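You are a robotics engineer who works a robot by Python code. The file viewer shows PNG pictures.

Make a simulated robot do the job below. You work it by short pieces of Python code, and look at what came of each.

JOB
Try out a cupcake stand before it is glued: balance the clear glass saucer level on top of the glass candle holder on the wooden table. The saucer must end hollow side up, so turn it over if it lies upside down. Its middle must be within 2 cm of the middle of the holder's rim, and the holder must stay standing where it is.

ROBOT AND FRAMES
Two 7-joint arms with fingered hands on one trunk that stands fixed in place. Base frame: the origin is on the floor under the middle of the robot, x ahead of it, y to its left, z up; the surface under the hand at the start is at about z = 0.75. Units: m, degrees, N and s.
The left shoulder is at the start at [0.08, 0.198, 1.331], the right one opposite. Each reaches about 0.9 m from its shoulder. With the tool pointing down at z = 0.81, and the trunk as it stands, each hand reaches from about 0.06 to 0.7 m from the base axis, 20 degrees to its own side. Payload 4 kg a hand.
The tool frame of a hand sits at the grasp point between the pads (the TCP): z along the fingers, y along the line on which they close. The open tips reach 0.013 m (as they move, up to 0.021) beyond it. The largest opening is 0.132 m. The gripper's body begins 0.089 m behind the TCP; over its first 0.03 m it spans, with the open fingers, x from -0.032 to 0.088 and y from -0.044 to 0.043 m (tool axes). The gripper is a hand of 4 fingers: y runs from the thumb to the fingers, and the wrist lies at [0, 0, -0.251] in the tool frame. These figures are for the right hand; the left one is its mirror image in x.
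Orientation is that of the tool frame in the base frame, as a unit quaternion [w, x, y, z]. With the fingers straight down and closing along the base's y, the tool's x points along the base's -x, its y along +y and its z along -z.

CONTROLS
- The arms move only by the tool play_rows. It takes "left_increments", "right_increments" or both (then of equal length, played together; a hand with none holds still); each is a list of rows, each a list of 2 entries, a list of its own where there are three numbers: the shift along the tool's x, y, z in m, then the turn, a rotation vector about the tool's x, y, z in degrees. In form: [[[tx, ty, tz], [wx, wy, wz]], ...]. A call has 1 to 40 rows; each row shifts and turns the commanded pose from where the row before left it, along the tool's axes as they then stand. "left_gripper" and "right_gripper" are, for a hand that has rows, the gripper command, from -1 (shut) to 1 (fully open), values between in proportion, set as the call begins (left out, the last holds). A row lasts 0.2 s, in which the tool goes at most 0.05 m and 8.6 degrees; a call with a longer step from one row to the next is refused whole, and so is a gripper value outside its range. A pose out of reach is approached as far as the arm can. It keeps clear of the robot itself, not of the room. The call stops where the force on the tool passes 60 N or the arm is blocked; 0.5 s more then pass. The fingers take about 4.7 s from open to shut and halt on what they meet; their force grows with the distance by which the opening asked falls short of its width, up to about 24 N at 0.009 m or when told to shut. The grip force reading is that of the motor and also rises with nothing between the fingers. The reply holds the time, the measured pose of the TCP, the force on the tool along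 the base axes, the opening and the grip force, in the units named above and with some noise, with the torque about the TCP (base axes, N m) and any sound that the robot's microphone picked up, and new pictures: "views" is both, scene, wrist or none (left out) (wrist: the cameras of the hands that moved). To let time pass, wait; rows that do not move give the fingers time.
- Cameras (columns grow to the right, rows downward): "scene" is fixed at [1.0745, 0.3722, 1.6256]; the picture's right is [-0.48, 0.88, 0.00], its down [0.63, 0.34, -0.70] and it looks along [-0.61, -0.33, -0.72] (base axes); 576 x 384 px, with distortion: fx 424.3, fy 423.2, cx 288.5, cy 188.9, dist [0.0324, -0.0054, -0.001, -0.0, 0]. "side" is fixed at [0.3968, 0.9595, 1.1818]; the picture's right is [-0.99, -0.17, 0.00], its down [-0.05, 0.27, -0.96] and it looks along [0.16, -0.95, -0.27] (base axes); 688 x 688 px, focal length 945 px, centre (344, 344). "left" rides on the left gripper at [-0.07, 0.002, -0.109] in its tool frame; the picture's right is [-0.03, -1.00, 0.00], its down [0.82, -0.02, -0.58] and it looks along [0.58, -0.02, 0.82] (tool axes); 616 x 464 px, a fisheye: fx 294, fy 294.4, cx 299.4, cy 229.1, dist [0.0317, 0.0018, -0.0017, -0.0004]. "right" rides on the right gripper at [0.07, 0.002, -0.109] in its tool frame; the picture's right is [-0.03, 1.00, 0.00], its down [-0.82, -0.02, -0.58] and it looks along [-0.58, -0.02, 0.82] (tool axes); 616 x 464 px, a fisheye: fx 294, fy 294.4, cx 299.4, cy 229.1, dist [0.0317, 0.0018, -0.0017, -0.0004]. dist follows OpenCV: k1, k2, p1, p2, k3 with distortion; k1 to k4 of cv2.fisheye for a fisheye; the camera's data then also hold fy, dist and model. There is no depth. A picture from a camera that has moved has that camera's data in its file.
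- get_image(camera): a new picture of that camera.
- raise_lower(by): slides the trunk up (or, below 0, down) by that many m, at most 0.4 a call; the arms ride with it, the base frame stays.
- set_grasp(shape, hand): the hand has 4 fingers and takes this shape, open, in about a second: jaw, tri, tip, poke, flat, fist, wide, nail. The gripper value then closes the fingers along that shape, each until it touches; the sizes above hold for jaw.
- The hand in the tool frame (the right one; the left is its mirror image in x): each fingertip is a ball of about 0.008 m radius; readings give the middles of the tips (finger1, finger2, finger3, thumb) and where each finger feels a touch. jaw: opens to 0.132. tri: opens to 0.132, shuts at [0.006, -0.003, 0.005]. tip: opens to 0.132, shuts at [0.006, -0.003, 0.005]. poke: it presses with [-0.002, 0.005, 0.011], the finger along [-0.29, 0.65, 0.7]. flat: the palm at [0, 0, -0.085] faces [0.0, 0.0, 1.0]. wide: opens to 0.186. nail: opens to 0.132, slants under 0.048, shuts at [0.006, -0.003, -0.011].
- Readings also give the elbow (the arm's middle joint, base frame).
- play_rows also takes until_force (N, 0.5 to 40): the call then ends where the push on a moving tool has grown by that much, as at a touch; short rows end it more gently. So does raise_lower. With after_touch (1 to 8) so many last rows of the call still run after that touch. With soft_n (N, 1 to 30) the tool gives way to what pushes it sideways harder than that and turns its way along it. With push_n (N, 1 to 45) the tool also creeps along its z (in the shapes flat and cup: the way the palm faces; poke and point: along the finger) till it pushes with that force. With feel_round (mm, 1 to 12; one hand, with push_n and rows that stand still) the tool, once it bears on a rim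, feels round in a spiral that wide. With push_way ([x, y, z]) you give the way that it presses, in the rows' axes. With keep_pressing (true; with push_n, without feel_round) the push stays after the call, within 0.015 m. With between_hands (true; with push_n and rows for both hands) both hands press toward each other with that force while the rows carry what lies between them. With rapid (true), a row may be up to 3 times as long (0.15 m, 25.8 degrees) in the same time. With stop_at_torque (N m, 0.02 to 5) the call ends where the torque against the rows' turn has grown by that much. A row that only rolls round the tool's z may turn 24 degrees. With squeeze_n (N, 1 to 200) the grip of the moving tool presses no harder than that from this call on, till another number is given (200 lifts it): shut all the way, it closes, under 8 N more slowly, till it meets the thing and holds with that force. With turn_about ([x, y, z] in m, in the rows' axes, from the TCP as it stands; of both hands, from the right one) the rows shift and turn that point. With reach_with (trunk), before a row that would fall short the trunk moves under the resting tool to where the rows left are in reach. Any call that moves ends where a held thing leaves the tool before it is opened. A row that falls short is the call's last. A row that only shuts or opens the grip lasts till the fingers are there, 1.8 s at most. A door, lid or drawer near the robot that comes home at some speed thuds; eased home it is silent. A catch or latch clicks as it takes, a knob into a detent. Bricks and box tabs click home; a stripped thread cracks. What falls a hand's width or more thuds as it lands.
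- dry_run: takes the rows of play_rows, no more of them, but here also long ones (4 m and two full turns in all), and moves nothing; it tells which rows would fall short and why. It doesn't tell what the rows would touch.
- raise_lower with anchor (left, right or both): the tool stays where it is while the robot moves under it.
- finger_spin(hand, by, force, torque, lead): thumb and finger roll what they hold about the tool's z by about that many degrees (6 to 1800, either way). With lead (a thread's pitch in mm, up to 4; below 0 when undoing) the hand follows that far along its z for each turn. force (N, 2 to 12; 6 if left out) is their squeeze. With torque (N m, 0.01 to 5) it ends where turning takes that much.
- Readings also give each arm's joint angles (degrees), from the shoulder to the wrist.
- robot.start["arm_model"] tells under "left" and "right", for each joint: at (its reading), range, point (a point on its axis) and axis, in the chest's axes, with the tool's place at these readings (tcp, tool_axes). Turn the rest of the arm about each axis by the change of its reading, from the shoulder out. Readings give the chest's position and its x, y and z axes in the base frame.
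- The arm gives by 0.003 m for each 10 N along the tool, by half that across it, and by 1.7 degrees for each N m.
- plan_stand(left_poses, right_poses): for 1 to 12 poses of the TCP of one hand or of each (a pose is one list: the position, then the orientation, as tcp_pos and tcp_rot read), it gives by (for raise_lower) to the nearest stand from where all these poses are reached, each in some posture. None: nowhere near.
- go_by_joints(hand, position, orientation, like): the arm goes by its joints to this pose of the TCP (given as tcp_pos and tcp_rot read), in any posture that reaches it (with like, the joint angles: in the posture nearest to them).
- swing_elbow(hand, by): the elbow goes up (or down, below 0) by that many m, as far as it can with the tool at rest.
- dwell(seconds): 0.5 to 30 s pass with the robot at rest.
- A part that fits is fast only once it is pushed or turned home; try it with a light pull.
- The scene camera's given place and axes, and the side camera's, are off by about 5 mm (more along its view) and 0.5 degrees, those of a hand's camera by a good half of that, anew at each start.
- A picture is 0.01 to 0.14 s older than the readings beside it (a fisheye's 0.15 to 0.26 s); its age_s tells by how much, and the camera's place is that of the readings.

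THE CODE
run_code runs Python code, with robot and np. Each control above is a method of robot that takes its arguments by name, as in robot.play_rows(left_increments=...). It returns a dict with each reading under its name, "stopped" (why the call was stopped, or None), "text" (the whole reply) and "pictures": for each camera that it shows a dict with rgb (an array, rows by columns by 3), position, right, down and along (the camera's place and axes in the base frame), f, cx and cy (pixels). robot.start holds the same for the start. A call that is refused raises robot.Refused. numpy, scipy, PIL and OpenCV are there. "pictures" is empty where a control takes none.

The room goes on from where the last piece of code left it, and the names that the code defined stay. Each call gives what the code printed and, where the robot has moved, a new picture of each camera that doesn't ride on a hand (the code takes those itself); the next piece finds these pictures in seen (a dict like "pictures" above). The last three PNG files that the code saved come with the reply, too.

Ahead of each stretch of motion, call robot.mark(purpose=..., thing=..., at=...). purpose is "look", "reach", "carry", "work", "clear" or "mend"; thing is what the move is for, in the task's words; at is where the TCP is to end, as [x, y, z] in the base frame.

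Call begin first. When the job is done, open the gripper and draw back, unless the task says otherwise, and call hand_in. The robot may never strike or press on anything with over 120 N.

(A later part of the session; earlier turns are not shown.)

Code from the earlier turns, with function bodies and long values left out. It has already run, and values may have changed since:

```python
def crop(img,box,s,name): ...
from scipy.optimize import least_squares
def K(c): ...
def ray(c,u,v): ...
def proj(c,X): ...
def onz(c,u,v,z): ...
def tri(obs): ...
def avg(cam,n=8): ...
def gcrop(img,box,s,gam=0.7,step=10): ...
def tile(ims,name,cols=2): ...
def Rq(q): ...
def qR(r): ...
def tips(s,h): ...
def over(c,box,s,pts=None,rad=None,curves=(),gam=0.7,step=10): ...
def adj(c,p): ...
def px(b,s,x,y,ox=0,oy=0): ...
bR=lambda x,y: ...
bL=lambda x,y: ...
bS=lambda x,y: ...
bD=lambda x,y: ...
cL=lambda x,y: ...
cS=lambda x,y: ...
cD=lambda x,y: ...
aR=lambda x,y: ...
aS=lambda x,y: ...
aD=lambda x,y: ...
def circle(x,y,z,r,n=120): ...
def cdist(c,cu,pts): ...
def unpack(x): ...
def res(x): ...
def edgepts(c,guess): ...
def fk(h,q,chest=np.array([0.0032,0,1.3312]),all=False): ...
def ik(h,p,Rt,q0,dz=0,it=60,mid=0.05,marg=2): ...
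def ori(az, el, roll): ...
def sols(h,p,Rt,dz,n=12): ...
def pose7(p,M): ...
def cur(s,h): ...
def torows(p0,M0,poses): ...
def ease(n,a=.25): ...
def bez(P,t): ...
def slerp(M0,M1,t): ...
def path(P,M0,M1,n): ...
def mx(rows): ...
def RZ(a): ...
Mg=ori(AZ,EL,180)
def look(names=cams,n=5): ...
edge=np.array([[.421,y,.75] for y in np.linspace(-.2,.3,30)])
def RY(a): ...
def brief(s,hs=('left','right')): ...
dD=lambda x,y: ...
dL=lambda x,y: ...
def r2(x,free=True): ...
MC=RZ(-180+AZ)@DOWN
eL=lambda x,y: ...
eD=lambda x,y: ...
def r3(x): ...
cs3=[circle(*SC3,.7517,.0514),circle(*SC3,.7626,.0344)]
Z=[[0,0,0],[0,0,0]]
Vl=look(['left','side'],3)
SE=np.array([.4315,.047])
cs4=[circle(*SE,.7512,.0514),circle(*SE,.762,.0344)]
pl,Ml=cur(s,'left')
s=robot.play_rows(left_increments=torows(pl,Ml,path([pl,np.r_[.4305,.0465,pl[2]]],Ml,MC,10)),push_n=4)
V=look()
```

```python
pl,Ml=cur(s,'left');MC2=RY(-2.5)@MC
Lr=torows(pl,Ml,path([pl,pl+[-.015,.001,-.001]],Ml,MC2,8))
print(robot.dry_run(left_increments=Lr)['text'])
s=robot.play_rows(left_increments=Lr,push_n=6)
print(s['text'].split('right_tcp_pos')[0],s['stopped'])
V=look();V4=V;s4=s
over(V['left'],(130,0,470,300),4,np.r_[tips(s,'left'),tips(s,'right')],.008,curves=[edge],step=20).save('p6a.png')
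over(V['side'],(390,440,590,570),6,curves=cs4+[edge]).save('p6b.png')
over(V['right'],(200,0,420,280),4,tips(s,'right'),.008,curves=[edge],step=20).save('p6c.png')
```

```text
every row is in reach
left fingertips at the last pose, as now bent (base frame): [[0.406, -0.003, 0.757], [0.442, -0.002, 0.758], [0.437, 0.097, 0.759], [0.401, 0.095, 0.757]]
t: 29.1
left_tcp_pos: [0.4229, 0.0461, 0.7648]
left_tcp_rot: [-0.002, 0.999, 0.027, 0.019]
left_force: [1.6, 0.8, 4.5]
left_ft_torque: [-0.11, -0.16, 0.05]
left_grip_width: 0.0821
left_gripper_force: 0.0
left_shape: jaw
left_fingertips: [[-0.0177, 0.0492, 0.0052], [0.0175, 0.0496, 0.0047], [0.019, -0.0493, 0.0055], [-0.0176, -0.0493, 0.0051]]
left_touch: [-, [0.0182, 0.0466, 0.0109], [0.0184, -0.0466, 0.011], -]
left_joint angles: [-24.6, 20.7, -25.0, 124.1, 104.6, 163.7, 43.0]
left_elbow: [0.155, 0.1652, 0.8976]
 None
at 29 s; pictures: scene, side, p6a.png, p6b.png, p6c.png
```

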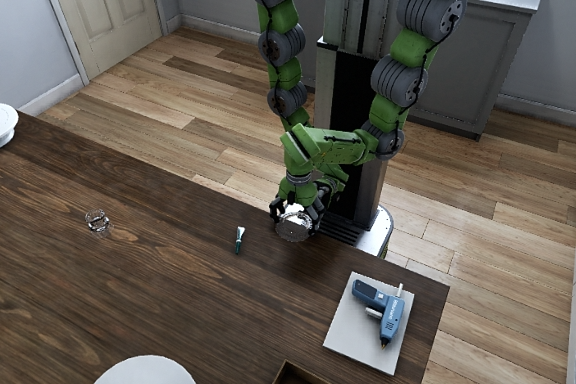

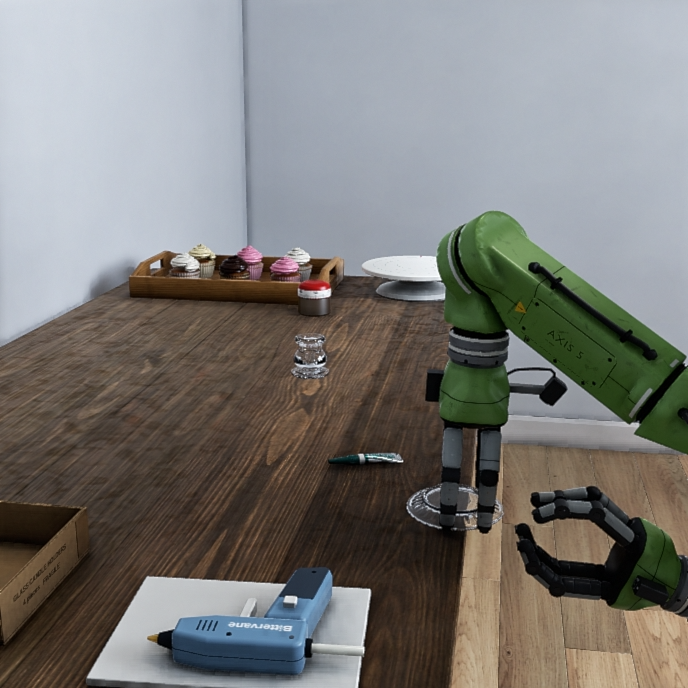

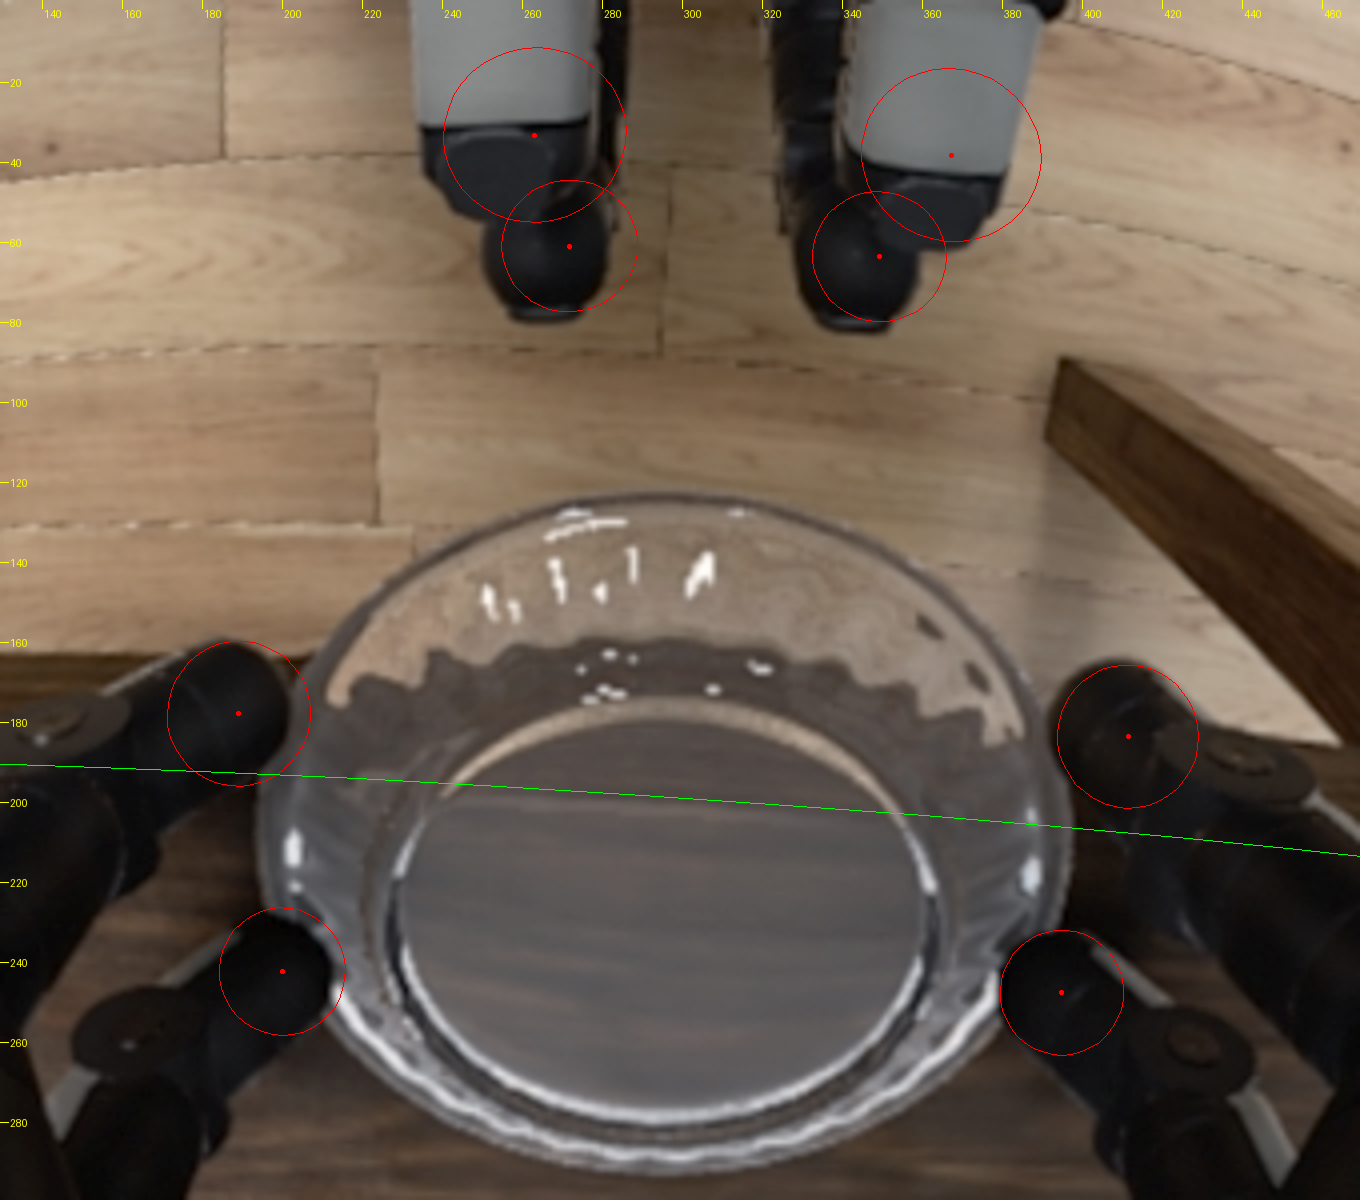

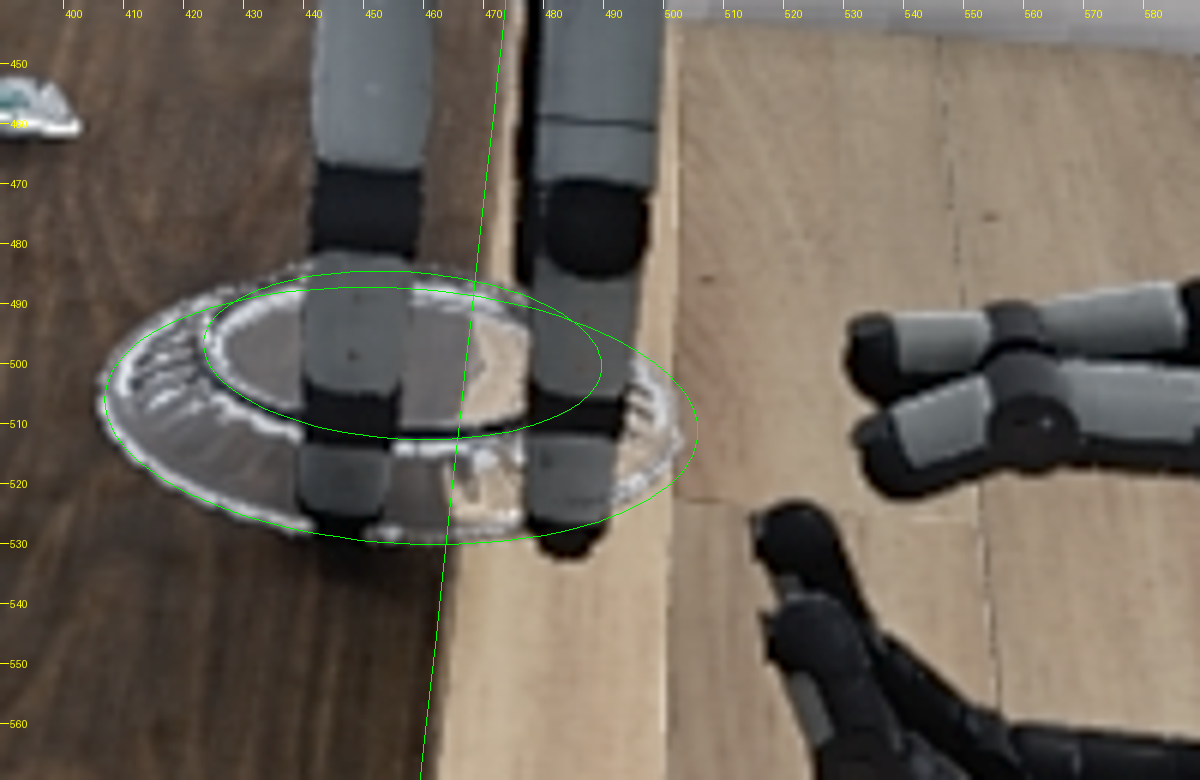

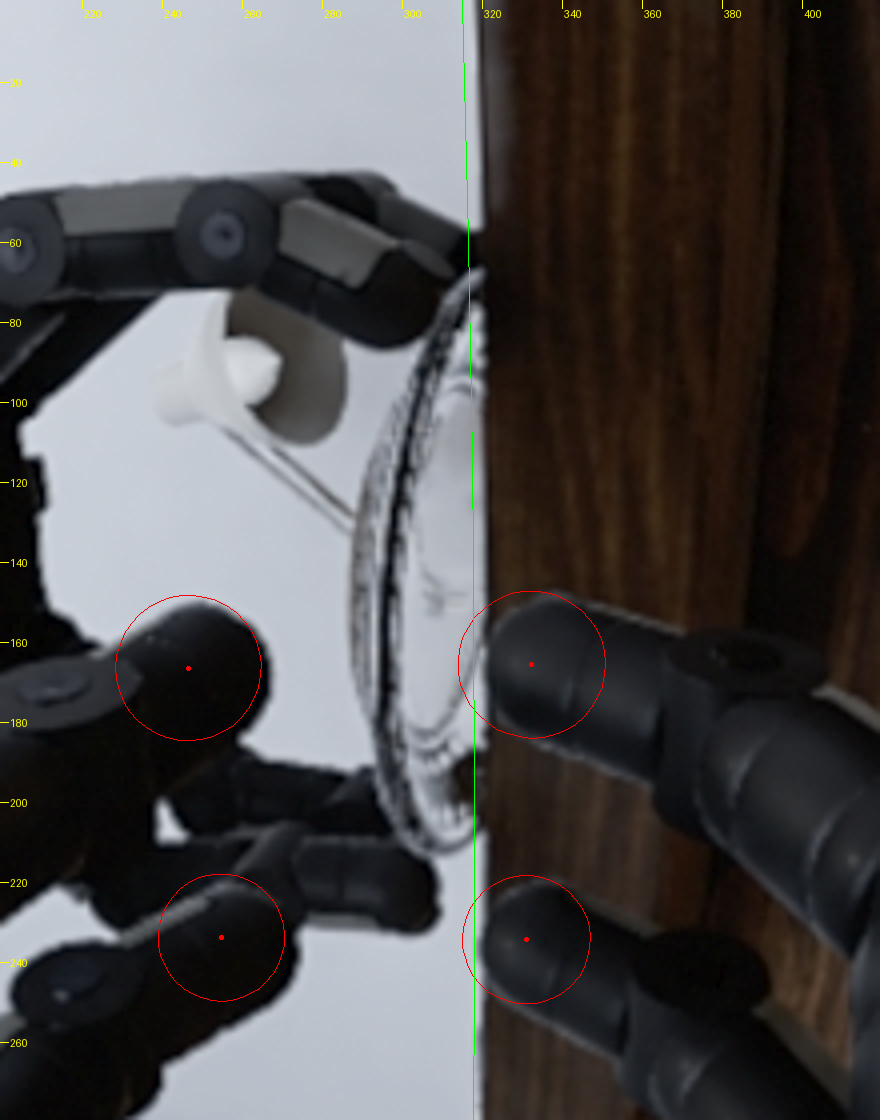

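```python
fL=lambda x,y:px((130,0),4,x,y);fD=lambda x,y:px((390,440),6,x,y);fR=lambda x,y:px((200,0),4,x,y)
oL=(V['left'],0,[fL(*p) for p in[(256,820),(660,490),(1073,850),(660,1172),(400,572),(930,585),(420,1090),(900,1095)]])
oD=(V['side'],0,[fD(*p) for p in[(98,388),(684,425),(440,540),(200,490),(620,502),(280,520)]])
for obs in([oL],[oD],[oL,oD]):
    so=least_squares(lambda x:np.r_[r3(x),(x[2]-.751)/.001],[.434,.045,.751],x_scale=.01);print(so.x,so.fun.round(1))
tr=tips(s,'right');print(tr)
print('right lower tips as the left camera sees them',onz(V['left'],*fL(546,252),tr[0,2]),onz(V['left'],*fL(857,263),tr[1,2]))
pr,Mr=cur(s,'right')
SE=np.array([.434,.0445]);u=Mg[:2,2]/np.linalg.norm(Mg[:2,2])
pg0=np.r_[SE-.0355*u,.7558]-.005*Mg[:,2];print(pg0,pr)
Rr=torows(pr,Mr,path([pr,pg0],Mr,Mg,8))
print(robot.dry_run(right_increments=Rr)['text'])
```

```text
[0.4347 0.0447 0.7511] [ 0.8  0.4  1.8  1.6  0.  -1.5 -1.6 -1.6  0.1]
[0.4333 0.0437 0.7509] [-0.2 -0.6  0.6 -0.7  0.1  0.  -0.1]
[0.4344 0.0447 0.7513] [ 0.6 -0.1  1.6  1.6 -0.4 -1.9 -1.7 -1.6 -1.4  0.5  0.7 -1.2  0.6 -0.2  0.3]
[[0.3612 0.028  0.7236]
 [0.3592 0.0647 0.7227]
 [0.3462 0.0637 0.7587]
 [0.3481 0.027  0.7586]]
right lower tips as the left camera sees them [0.3621 0.0253 0.7236] [0.3603 0.0622 0.7227]
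[0.3939 0.0424 0.7539] [0.3493 0.0456 0.7387]
every row is in reach
right fingertips at the last pose, as now bent (base frame): [[0.405, 0.024, 0.739], [0.404, 0.06, 0.738], [0.389, 0.06, 0.773], [0.391, 0.024, 0.773]]
at 29 s; pictures: scene, side
```

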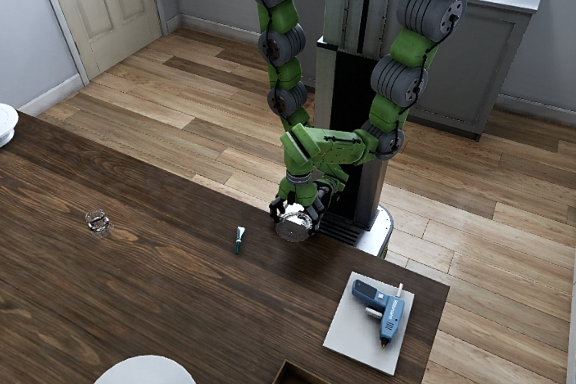

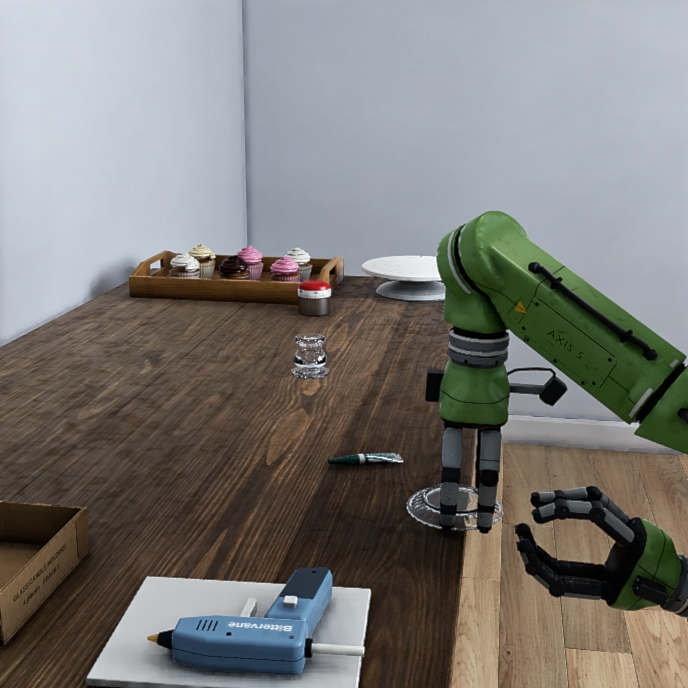

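```python
SE=np.array([.434,.046]);pg0=np.r_[SE-.0355*u,.7558]-.005*Mg[:,2]
robot.mark(purpose='reach',thing='clear glass saucer',at=list(map(float,pg0)))
s=robot.play_rows(right_increments=torows(pr,Mr,path([pr,pg0],Mr,Mg,8)),until_force=4)
print(s['text'],s['stopped'])
V=look();V7=V;s7=s
cs4=[circle(*SE,.751,.0512),circle(*SE,.7618,.0344)]
over(V['left'],(130,40,470,300),4,np.r_[tips(s,'left'),tips(s,'right')],.008,curves=[edge],step=20).save('p7a.png')
over(V['side'],(390,440,590,570),6,curves=cs4+[edge]).save('p7b.png')
over(V['right'],(180,80,420,320),4,tips(s,'right'),.008,curves=cs4+[edge],step=20).save('p7c.png')
```

```text
t: 31.7
left_tcp_pos: [0.4229, 0.0461, 0.7649]
left_tcp_rot: [-0.002, 0.999, 0.027, 0.019]
left_force: [1.4, 0.1, 6.6]
left_ft_torque: [-0.07, -0.12, 0.02]
left_grip_width: 0.0821
left_gripper_force: 0.0
left_shape: jaw
left_fingertips: [[-0.0177, 0.0492, 0.0052], [0.0175, 0.0496, 0.0047], [0.019, -0.0493, 0.0055], [-0.0176, -0.0493, 0.0051]]
left_touch: [-, [0.0179, 0.0455, 0.011], [0.0183, -0.0472, 0.0105], -]
left_joint angles: [-24.7, 20.8, -25.1, 124.1, 104.5, 163.9, 42.9]
left_elbow: [0.155, 0.1652, 0.8976]
right_tcp_pos: [0.3946, 0.0435, 0.7531]
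right_tcp_rot: [0.601, -0.404, 0.386, -0.571]
right_force: [0.0, 0.2, 1.3]
right_ft_torque: [-0.04, 0.01, 0.02]
right_grip_width: 0.0224
right_gripper_force: 0.0
right_shape: jaw
right_fingertips: [[0.0182, 0.0181, 0.0046], [-0.0186, 0.0188, 0.0045], [-0.0181, -0.0195, 0.0054], [0.0186, -0.0193, 0.005]]
right_joint angles: [-70.7, 5.2, -10.5, 54.6, 24.6, 108.0, 101.2]
right_elbow: [0.0888, -0.1641, 0.8835]
right joints allow a turn about the tool's z of: [70.0, -270.0]
trunk travel left (down, up): [-0.632, 0.208]
chest position: [0.0014, -0.0003, 1.2231]
chest axes: [[1.0, 0.0, -0.001], [0.0, 1.0, -0.0001], [0.001, 0.0001, 1.0]] None
at 32 s; pictures: scene, side, p7a.png, p7b.png, p7c.png
```

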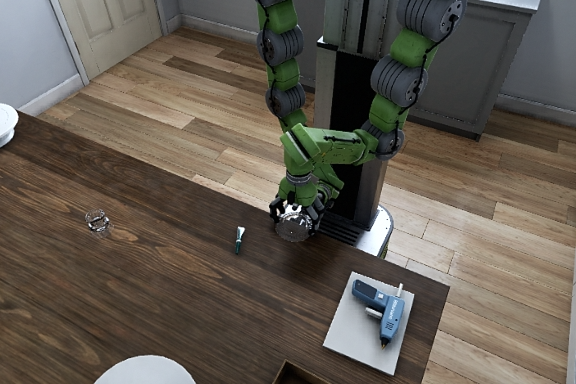

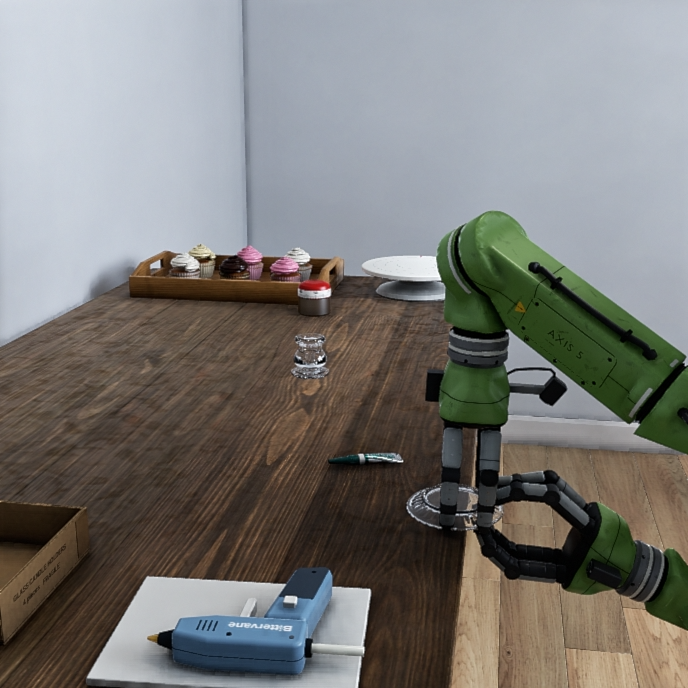

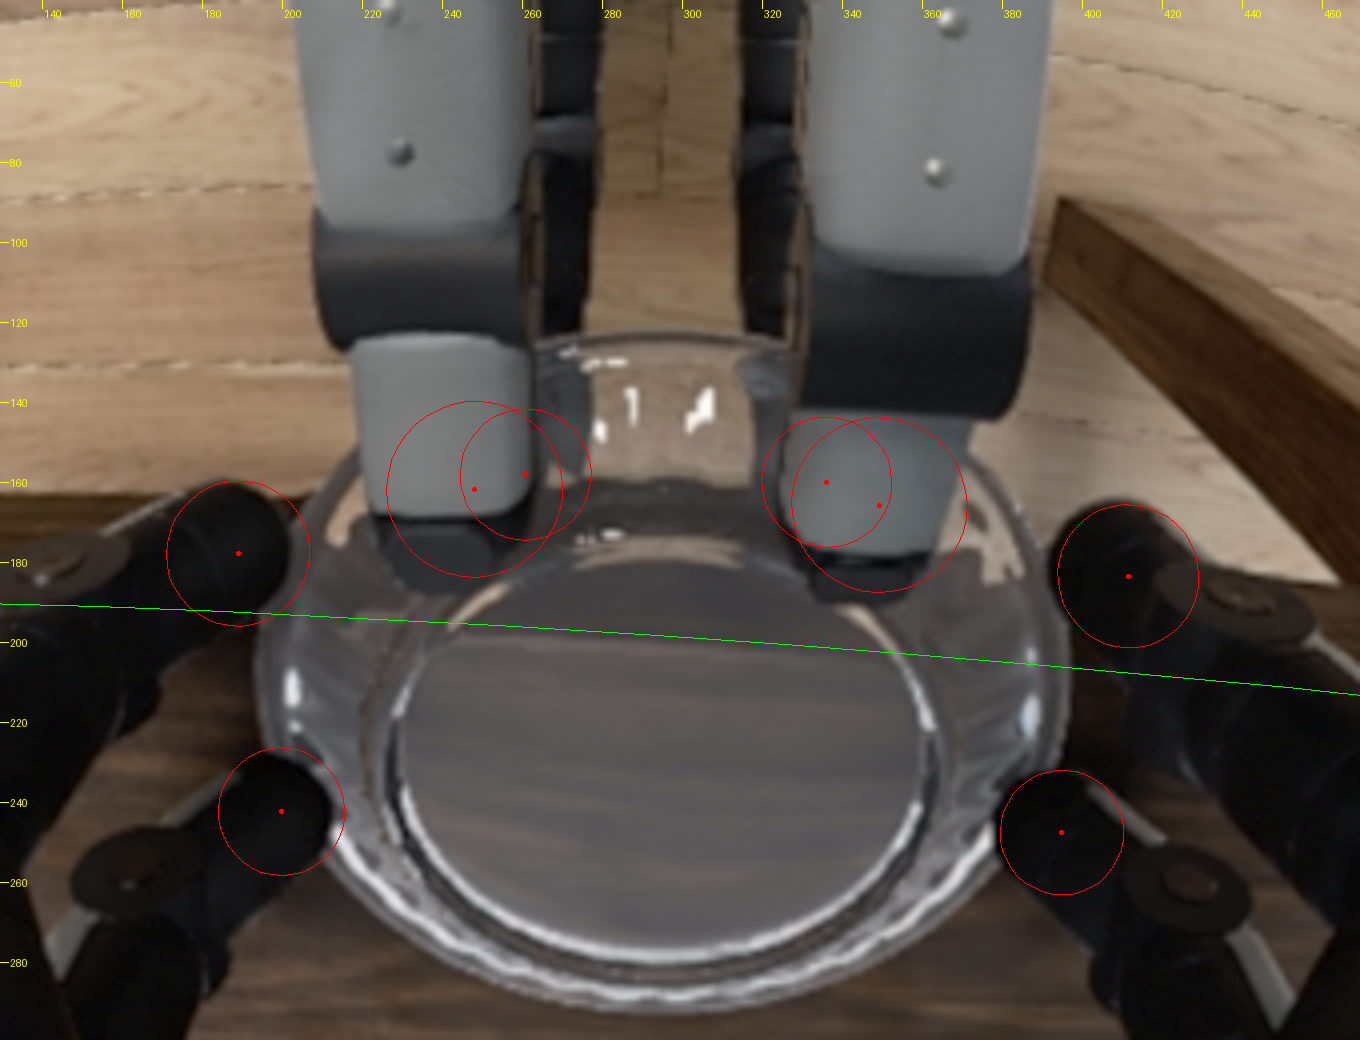

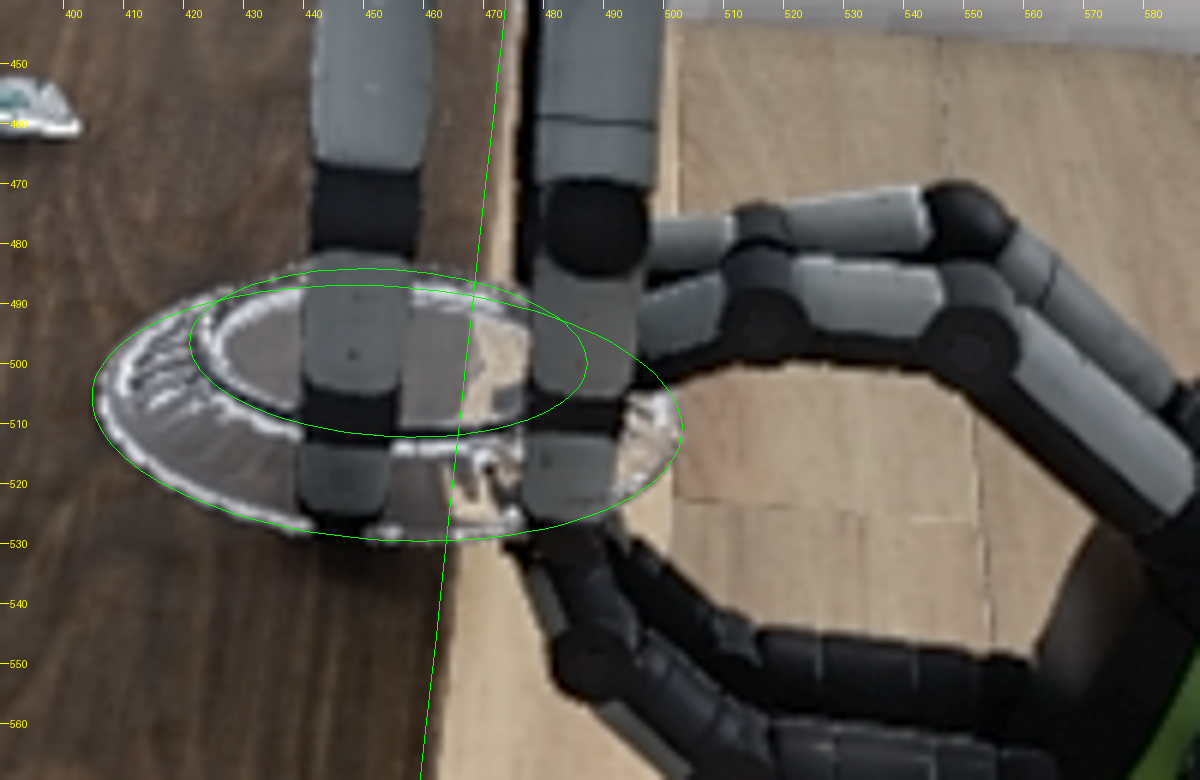

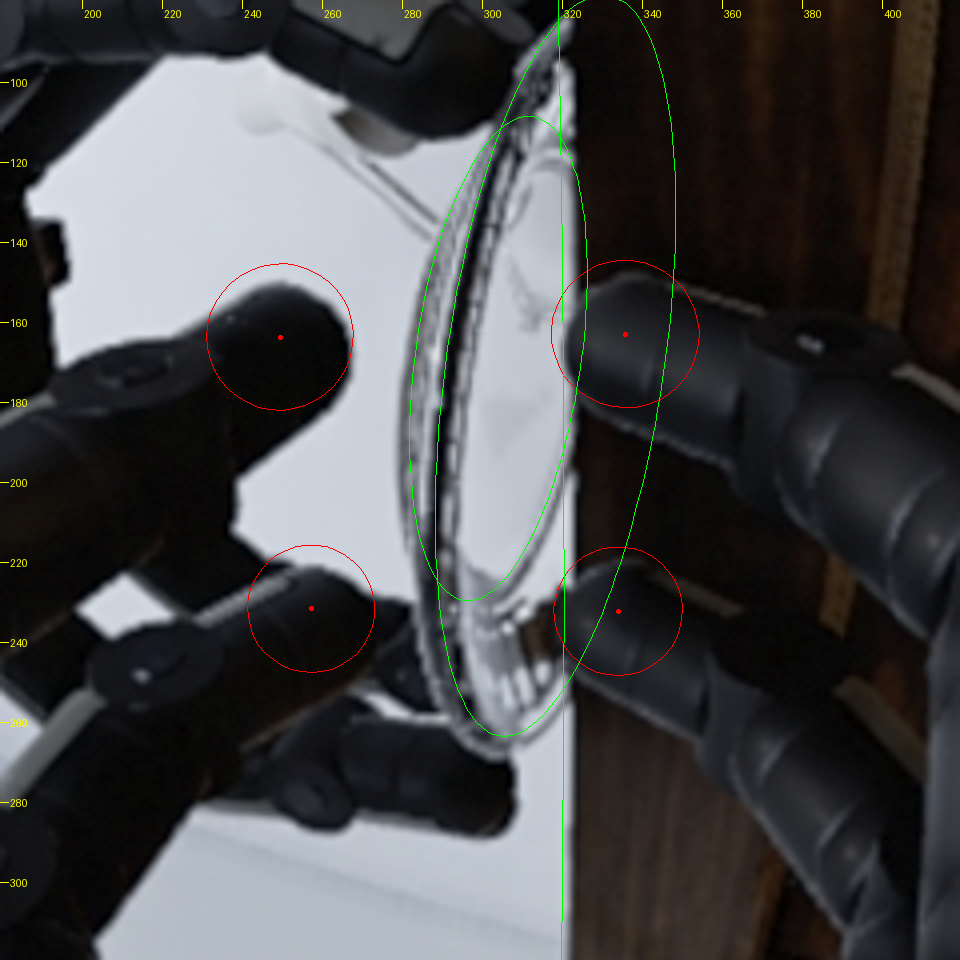

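```python
s=robot.play_rows(right_increments=[Z]*6,right_gripper=-1,squeeze_n=16)
print(s['text'],s['stopped'])
V=look();V8=V;s8=s
over(V['left'],(130,40,470,300),4,curves=[edge],step=20).save('p8a.png')
over(V['side'],(390,440,590,570),6,curves=cs4+[edge]).save('p8b.png')
over(V['right'],(180,80,420,320),4,curves=cs4+[edge],step=20).save('p8c.png')
```

```text
t: 34.0
left_tcp_pos: [0.4228, 0.0461, 0.7648]
left_tcp_rot: [-0.002, 0.999, 0.027, 0.019]
left_force: [1.9, 0.2, 4.7]
left_mean force: [1.94, -0.45, 5.83]
left_ft_torque: [-0.07, -0.16, 0.07]
left_grip_width: 0.082
left_gripper_force: 0.1
left_shape: jaw
left_fingertips: [[-0.0177, 0.0492, 0.0052], [0.0175, 0.0496, 0.0047], [0.019, -0.0493, 0.0055], [-0.0176, -0.0493, 0.0051]]
left_touch: [-, [0.0183, 0.0472, 0.011], [0.0178, -0.0471, 0.0116], -]
left_joint angles: [-24.6, 20.8, -25.0, 124.1, 104.5, 163.8, 43.0]
left_elbow: [0.155, 0.1652, 0.8976]
right_tcp_pos: [0.3949, 0.0433, 0.7532]
right_tcp_rot: [0.601, -0.404, 0.386, -0.571]
right_force: [1.2, 0.0, 1.6]
right_mean force: [0.08, 0.03, 1.09]
right_ft_torque: [0.03, -0.01, -0.1]
right_grip_width: 0.0
right_gripper_force: 16.5
right_shape: jaw
right_fingertips: [[0.0178, 0.0062, 0.0046], [-0.0175, 0.0055, 0.005], [-0.0183, -0.0092, 0.0052], [0.0195, -0.0067, 0.005]]
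right_touch: [[0.0189, 0.0013, 0.0045], [-0.0192, 0.0015, 0.0046], [-0.0181, -0.0038, 0.0047], [0.0179, -0.0038, 0.0052]]
right_joint angles: [-70.6, 5.2, -10.5, 54.5, 24.5, 108.0, 101.2]
right_elbow: [0.0888, -0.1641, 0.8835]
right joints allow a turn about the tool's z of: [70.0, -270.0]
trunk travel left (down, up): [-0.632, 0.208]
chest position: [0.0013, -0.0003, 1.2231]
chest axes: [[1.0, 0.0, -0.001], [0.0, 1.0, 0.0], [0.001, 0.0, 1.0]] None
at 34 s; pictures: scene, side, p8a.png, p8b.png, p8c.png
```

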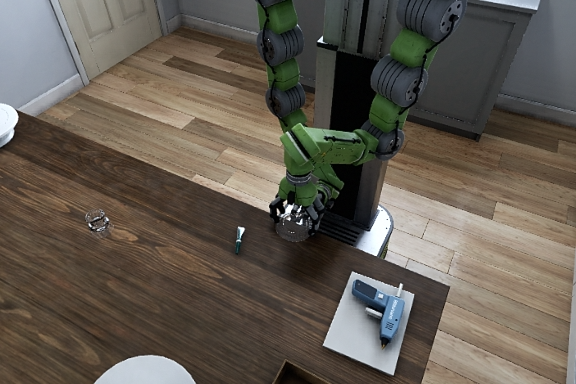

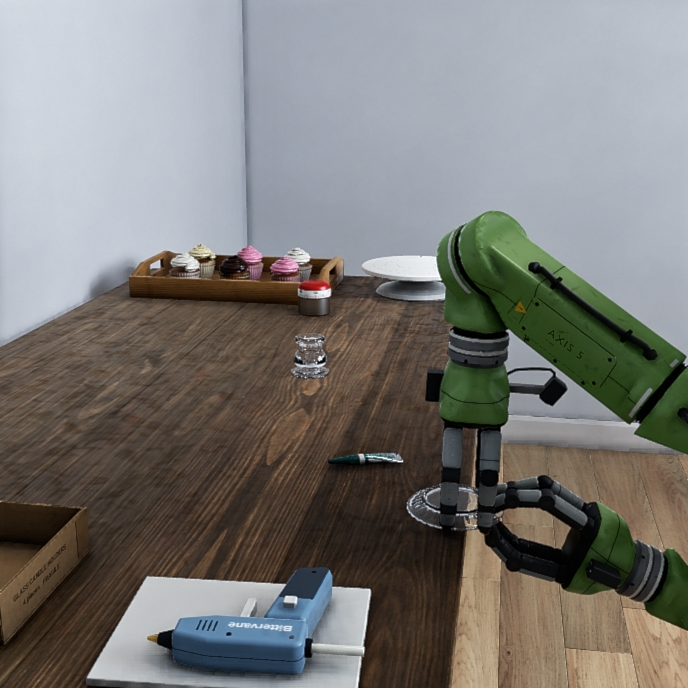

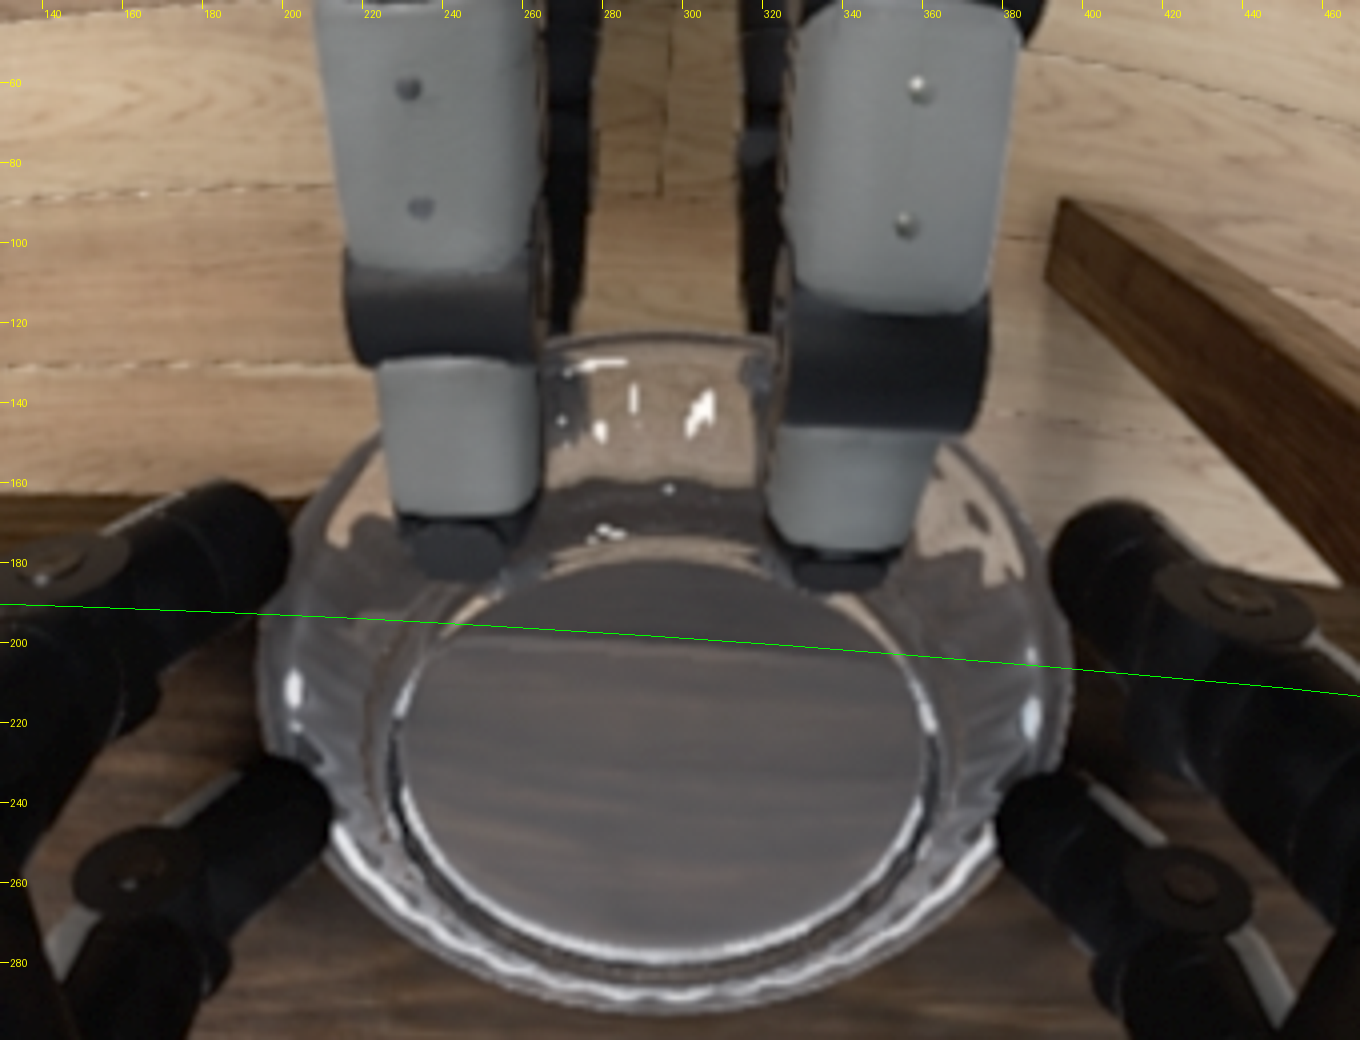

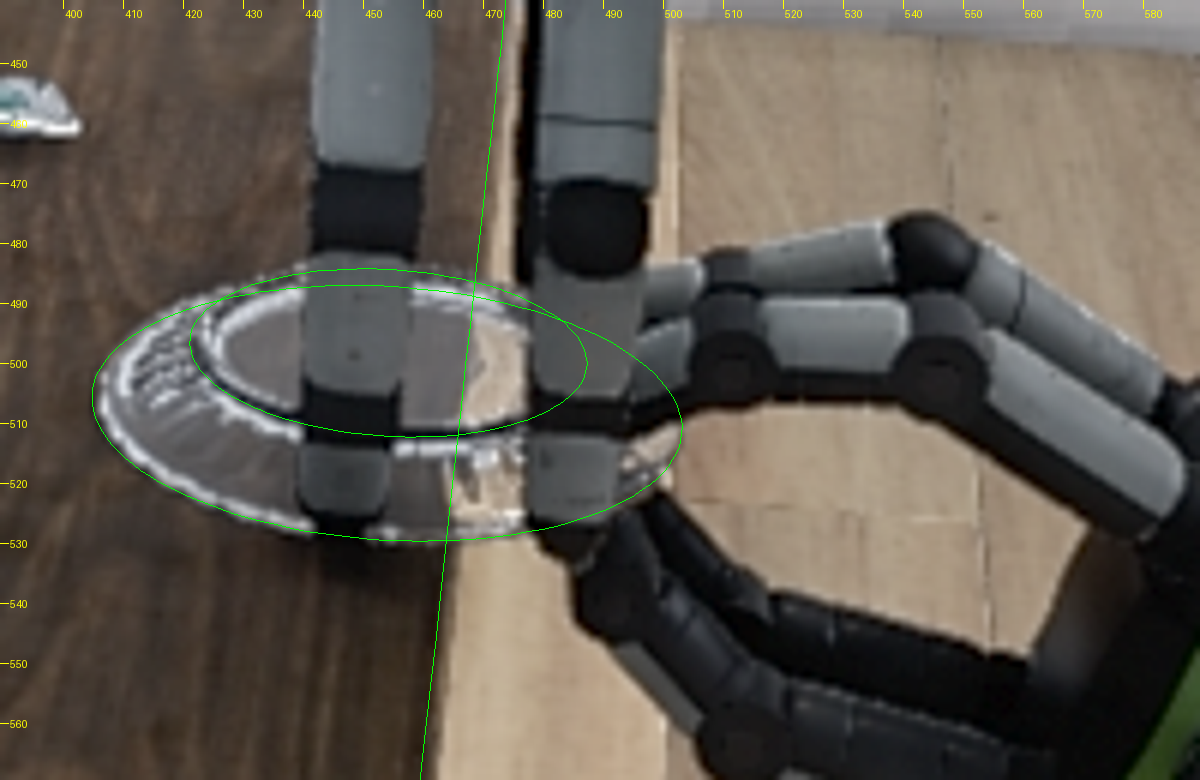

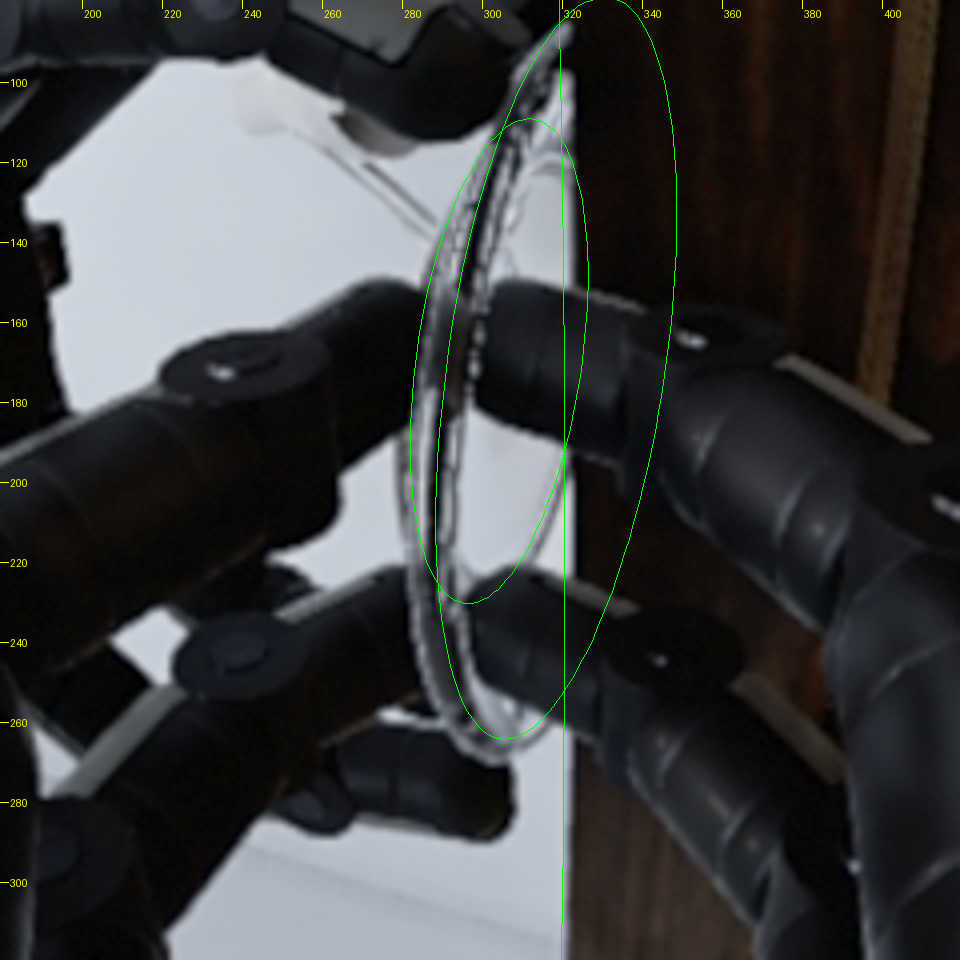

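```python
pl,Ml=cur(s,'left');pr,Mr=cur(s,'right');dz=s['chest position'][2]-1.3312
for park,yaw,tilt in(([.43,.36,.85],25,22),([.43,.36,.85],25,28),([.42,.42,.85],32,22)):
    Mk=RZ(yaw)@RY(-tilt)@MC;park=np.array(park)
    Lp=[(bez([pl,pl+[.025,0,.07],[.47,.14,.86],park],t),RZ(yaw*t)@RY(-(tilt-2.5)*(1-(1-t)**2))@Ml) for t in ease(14)]
    Lr=torows(pl,Ml,Lp);print(mx(Lr),robot.dry_run(left_increments=Lr)['text'])
    q=s['left_joint angles']
    for p,M in Lp:
        q,e=ik('left',p,M,q,dz=dz,mid=0,marg=0);print(q.round(),round(e,4),p)
```

```text
(np.float64(0.04950685911161484), np.float64(3.7606020445319404)) every row is in reach
left fingertips at the last pose, as now bent (base frame): [[0.44, 0.31, 0.837], [0.469, 0.326, 0.851], [0.423, 0.412, 0.85], [0.394, 0.397, 0.836]]
[-25.  21. -25. 124. 105. 163.  44.] 0.0 [0.4238 0.0462 0.7676]
[-25.  21. -26. 126. 103. 164.  44.] 0.0 [0.4268 0.0469 0.7758]
[-25.  21. -26. 129. 102. 164.  45.] 0.0012 [0.4317 0.0504 0.7885]
[-24.  21. -26. 132. 100. 164.  45.] 0.0025 [0.4379 0.0594 0.8037]
[-23.  20. -26. 135.  98. 164.  45.] 0.0032 [0.4434 0.074  0.8172]
[-21.  19. -26. 138.  97. 164.  44.] 0.0033 [0.4478 0.0944 0.8284]
[-17.  19. -26. 141.  96. 164.  43.] 0.0025 [0.4508 0.1206 0.8374]
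[-13.  18. -26. 143.  96. 164.  40.] 0.001 [0.4519 0.1527 0.8442]
[ -6.  16. -25. 145.  98. 162.  38.] 0.0 [0.451  0.191  0.8489]
[  2.  14. -24. 146. 103. 159.  37.] 0.0 [0.4477 0.2356 0.8515]
[ 11.  14. -23. 146. 108. 156.  35.] 0.0 [0.442  0.2848 0.8521]
[ 18.  14. -23. 145. 113. 154.  32.] 0.0 [0.436  0.3252 0.8513]
[ 23.  14. -22. 144. 115. 152.  30.] 0.0 [0.4316 0.3511 0.8504]
[ 25.  15. -22. 144. 116. 152.  30.] 0.0 [0.43 0.36 0.85]
(np.float64(0.04950685911161483), np.float64(4.521170429687779)) every row is in reach
left fingertips at the last pose, as now bent (base frame): [[0.441, 0.31, 0.836], [0.469, 0.326, 0.853], [0.423, 0.412, 0.851], [0.395, 0.397, 0.834]]
[-25.  21. -24. 124. 105. 163.  44.] 0.0 [0.4238 0.0462 0.7676]
[-25.  20. -24. 126. 104. 162.  45.] 0.0 [0.4268 0.0469 0.7758]
[-25.  19. -23. 128. 103. 162.  47.] 0.0 [0.4317 0.0504 0.7885]
[-25.  18. -22. 131. 102. 160.  49.] 0.0 [0.4379 0.0594 0.8037]
[-24.  16. -20. 134. 102. 158.  51.] 0.0 [0.4434 0.074  0.8172]
[-22.  14. -20. 137. 102. 156.  52.] 0.0 [0.4478 0.0944 0.8284]
[-19.  12. -19. 140. 103. 153.  53.] 0.0 [0.4508 0.1206 0.8374]
[-14.  10. -18. 142. 106. 150.  54.] 0.0 [0.4519 0.1527 0.8442]
[ -8.   8. -17. 145. 110. 146.  53.] 0.0 [0.451  0.191  0.8489]
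[  0.   6. -17. 146. 115. 142.  52.] 0.0 [0.4477 0.2356 0.8515]
[ 10.   6. -17. 146. 121. 139.  49.] 0.0 [0.442  0.2848 0.8521]
[ 18.   6. -17. 146. 125. 137.  46.] 0.0 [0.436  0.3252 0.8513]
[ 23.   7. -17. 145. 128. 136.  43.] 0.0 [0.4316 0.3511 0.8504]
[ 25.   7. -17. 144. 129. 136.  42.] 0.0 [0.43 0.36 0.85]
(np.float64(0.061097070774971916), np.float64(4.184080557618663)) every row is in reach
left fingertips at the last pose, as now bent (base frame): [[0.436, 0.371, 0.838], [0.463, 0.391, 0.851], [0.407, 0.471, 0.85], [0.38, 0.452, 0.837]]
[-25.  21. -25. 124. 105. 163.  44.] 0.0 [0.4238 0.0462 0.7676]
[-25.  21. -26. 126. 103. 164.  44.] 0.0 [0.4268 0.0469 0.7758]
[-25.  21. -26. 129. 102. 164.  45.] 0.0014 [0.4317 0.0505 0.7885]
[-24.  21. -26. 132. 100. 164.  47.] 0.0029 [0.4378 0.0599 0.8037]
[-23.  20. -26. 135.  98. 164.  47.] 0.004 [0.4432 0.0758 0.8172]
[-20.  19. -26. 138.  96. 164.  47.] 0.0045 [0.4472 0.0984 0.8284]
[-17.  18. -26. 141.  95. 164.  45.] 0.004 [0.4495 0.128  0.8374]
[-11.  17. -26. 144.  95. 164.  43.] 0.0024 [0.4498 0.1654 0.8442]
[ -4.  16. -26. 146.  96. 164.  39.] 0.0 [0.4477 0.2108 0.8489]
[  6.  14. -24. 146. 102. 160.  37.] 0.0 [0.4429 0.2647 0.8515]
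[ 17.  14. -23. 145. 109. 155.  35.] 0.0 [0.4352 0.3253 0.8521]
[ 26.  16. -22. 143. 114. 152.  32.] 0.0 [0.4275 0.3759 0.8513]
[ 32.  17. -22. 140. 118. 150.  31.] 0.0 [0.422  0.4087 0.8504]
[ 33.  18. -22. 140. 119. 150.  30.] 0.0 [0.42 0.42 0.85]
at 34 s; pictures: scene, side
```

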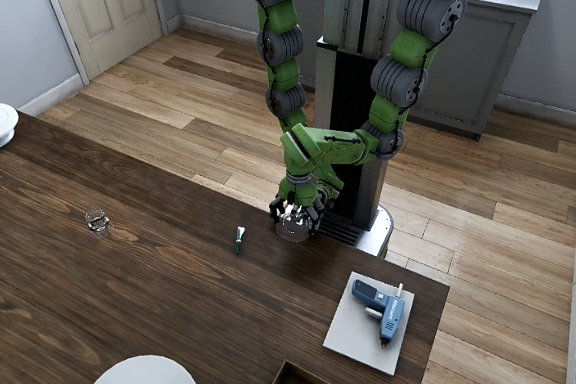

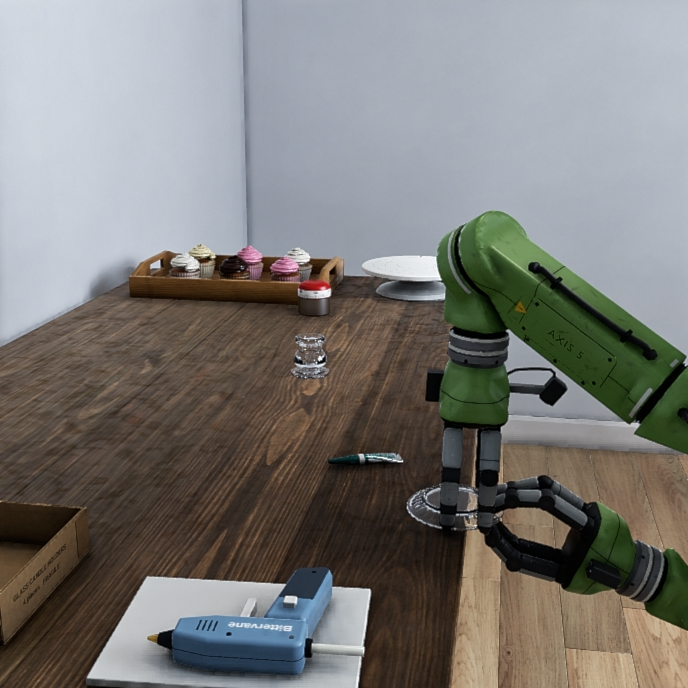

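```python
park=np.array([.44,.37,.85]);yaw=25;tilt=27;n=16
Lp=[(bez([pl,pl+[.025,0,.07],[.48,.14,.86],park],t),RZ(yaw*t)@RY(-(tilt-2.5)*(1-(1-t)**2))@Ml) for t in ease(n)]
Lr=torows(pl,Ml,Lp);print(mx(Lr))
robot.mark(purpose='clear',thing='clear glass saucer',at=list(map(float,park)))
s=robot.play_rows(left_increments=Lr,left_gripper=.7)
print(s['stopped'],s['left_tcp_pos'],s['right_tcp_pos'],s.get('right_touch'),s['right_gripper_force'])
if s['stopped'] is None:
    pr,Mr=cur(s,'right')
    robot.mark(purpose='carry',thing='clear glass saucer',at=[.64,-.395,.816])
    s=robot.play_rows(right_increments=torows(pr,Mr,path([pr,pr+[0,0,.016]],Mr,Mr,4)))
print(s['text'],s['stopped'])
V=look();V9=V;s9=s
def carry(cu,sa,sb):
    pa,Ma=cur(sa,'right');pb,Mb=cur(sb,'right');return (cu-pa)@Ma@Mb.T+pb
cs9=[carry(c,s8,s) for c in cs4]
over(V['side'],(390,430,590,560),6,curves=cs9).save('p9b.png')
tile([over(V8['right'],(220,60,400,300),4,curves=cs4,step=20),over(V['right'],(220,60,400,300),4,curves=cs9,step=20)],'p9c.png')
```

```text
(np.float64(0.04393347544439186), np.float64(3.8456573602554878))
None [0.4401, 0.3721, 0.8475] [0.3947, 0.0436, 0.7531] [[0.0195, 0.0014, 0.0044], [-0.0192, 0.0007, 0.0054], [-0.017, -0.0039, 0.006], [0.0182, -0.0027, 0.0054]] 15.8
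t: 39.5
left_tcp_pos: [0.4402, 0.3723, 0.8475]
left_tcp_rot: [-0.048, 0.945, 0.235, 0.224]
left_force: [0.5, 0.2, 0.0]
left_ft_torque: [0.01, 0.0, -0.02]
left_grip_width: 0.1126
left_gripper_force: 0.1
left_shape: jaw
left_fingertips: [[-0.0178, 0.0646, 0.0046], [0.0174, 0.064, 0.0048], [0.018, -0.0643, 0.006], [-0.0182, -0.0641, 0.0048]]
left_joint angles: [25.8, 7.2, -12.1, 139.2, 127.7, 137.5, 39.8]
left_elbow: [0.1179, 0.2157, 0.8837]
right_tcp_pos: [0.3936, 0.0427, 0.7673]
right_tcp_rot: [0.601, -0.405, 0.386, -0.571]
right_force: [-0.5, -0.6, -1.1]
right_ft_torque: [-0.03, 0.06, 0.01]
right_grip_width: 0.0
right_gripper_force: 16.1
right_shape: jaw
right_fingertips: [[0.0176, 0.0067, 0.0052], [-0.0175, 0.0055, 0.005], [-0.0181, -0.0078, 0.0055], [0.0178, -0.0072, 0.0046]]
right_touch: [[0.0189, 0.0018, 0.0048], [-0.0193, 0.0009, 0.0045], [-0.0176, -0.0035, 0.005], [0.017, -0.0011, 0.0051]]
right_joint angles: [-70.6, 1.3, -8.8, 61.2, 26.3, 104.7, 98.9]
right_elbow: [0.0863, -0.1837, 0.8834]
right joints allow a turn about the tool's z of: [70.0, -270.0]
trunk travel left (down, up): [-0.632, 0.208]
chest position: [0.003, 0.0017, 1.2232]
chest axes: [[1.0, 0.0, -0.0012], [0.0, 1.0, -0.0008], [0.0012, 0.0008, 1.0]] None
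at 40 s; pictures: scene, side, p9b.png, p9c.png
```

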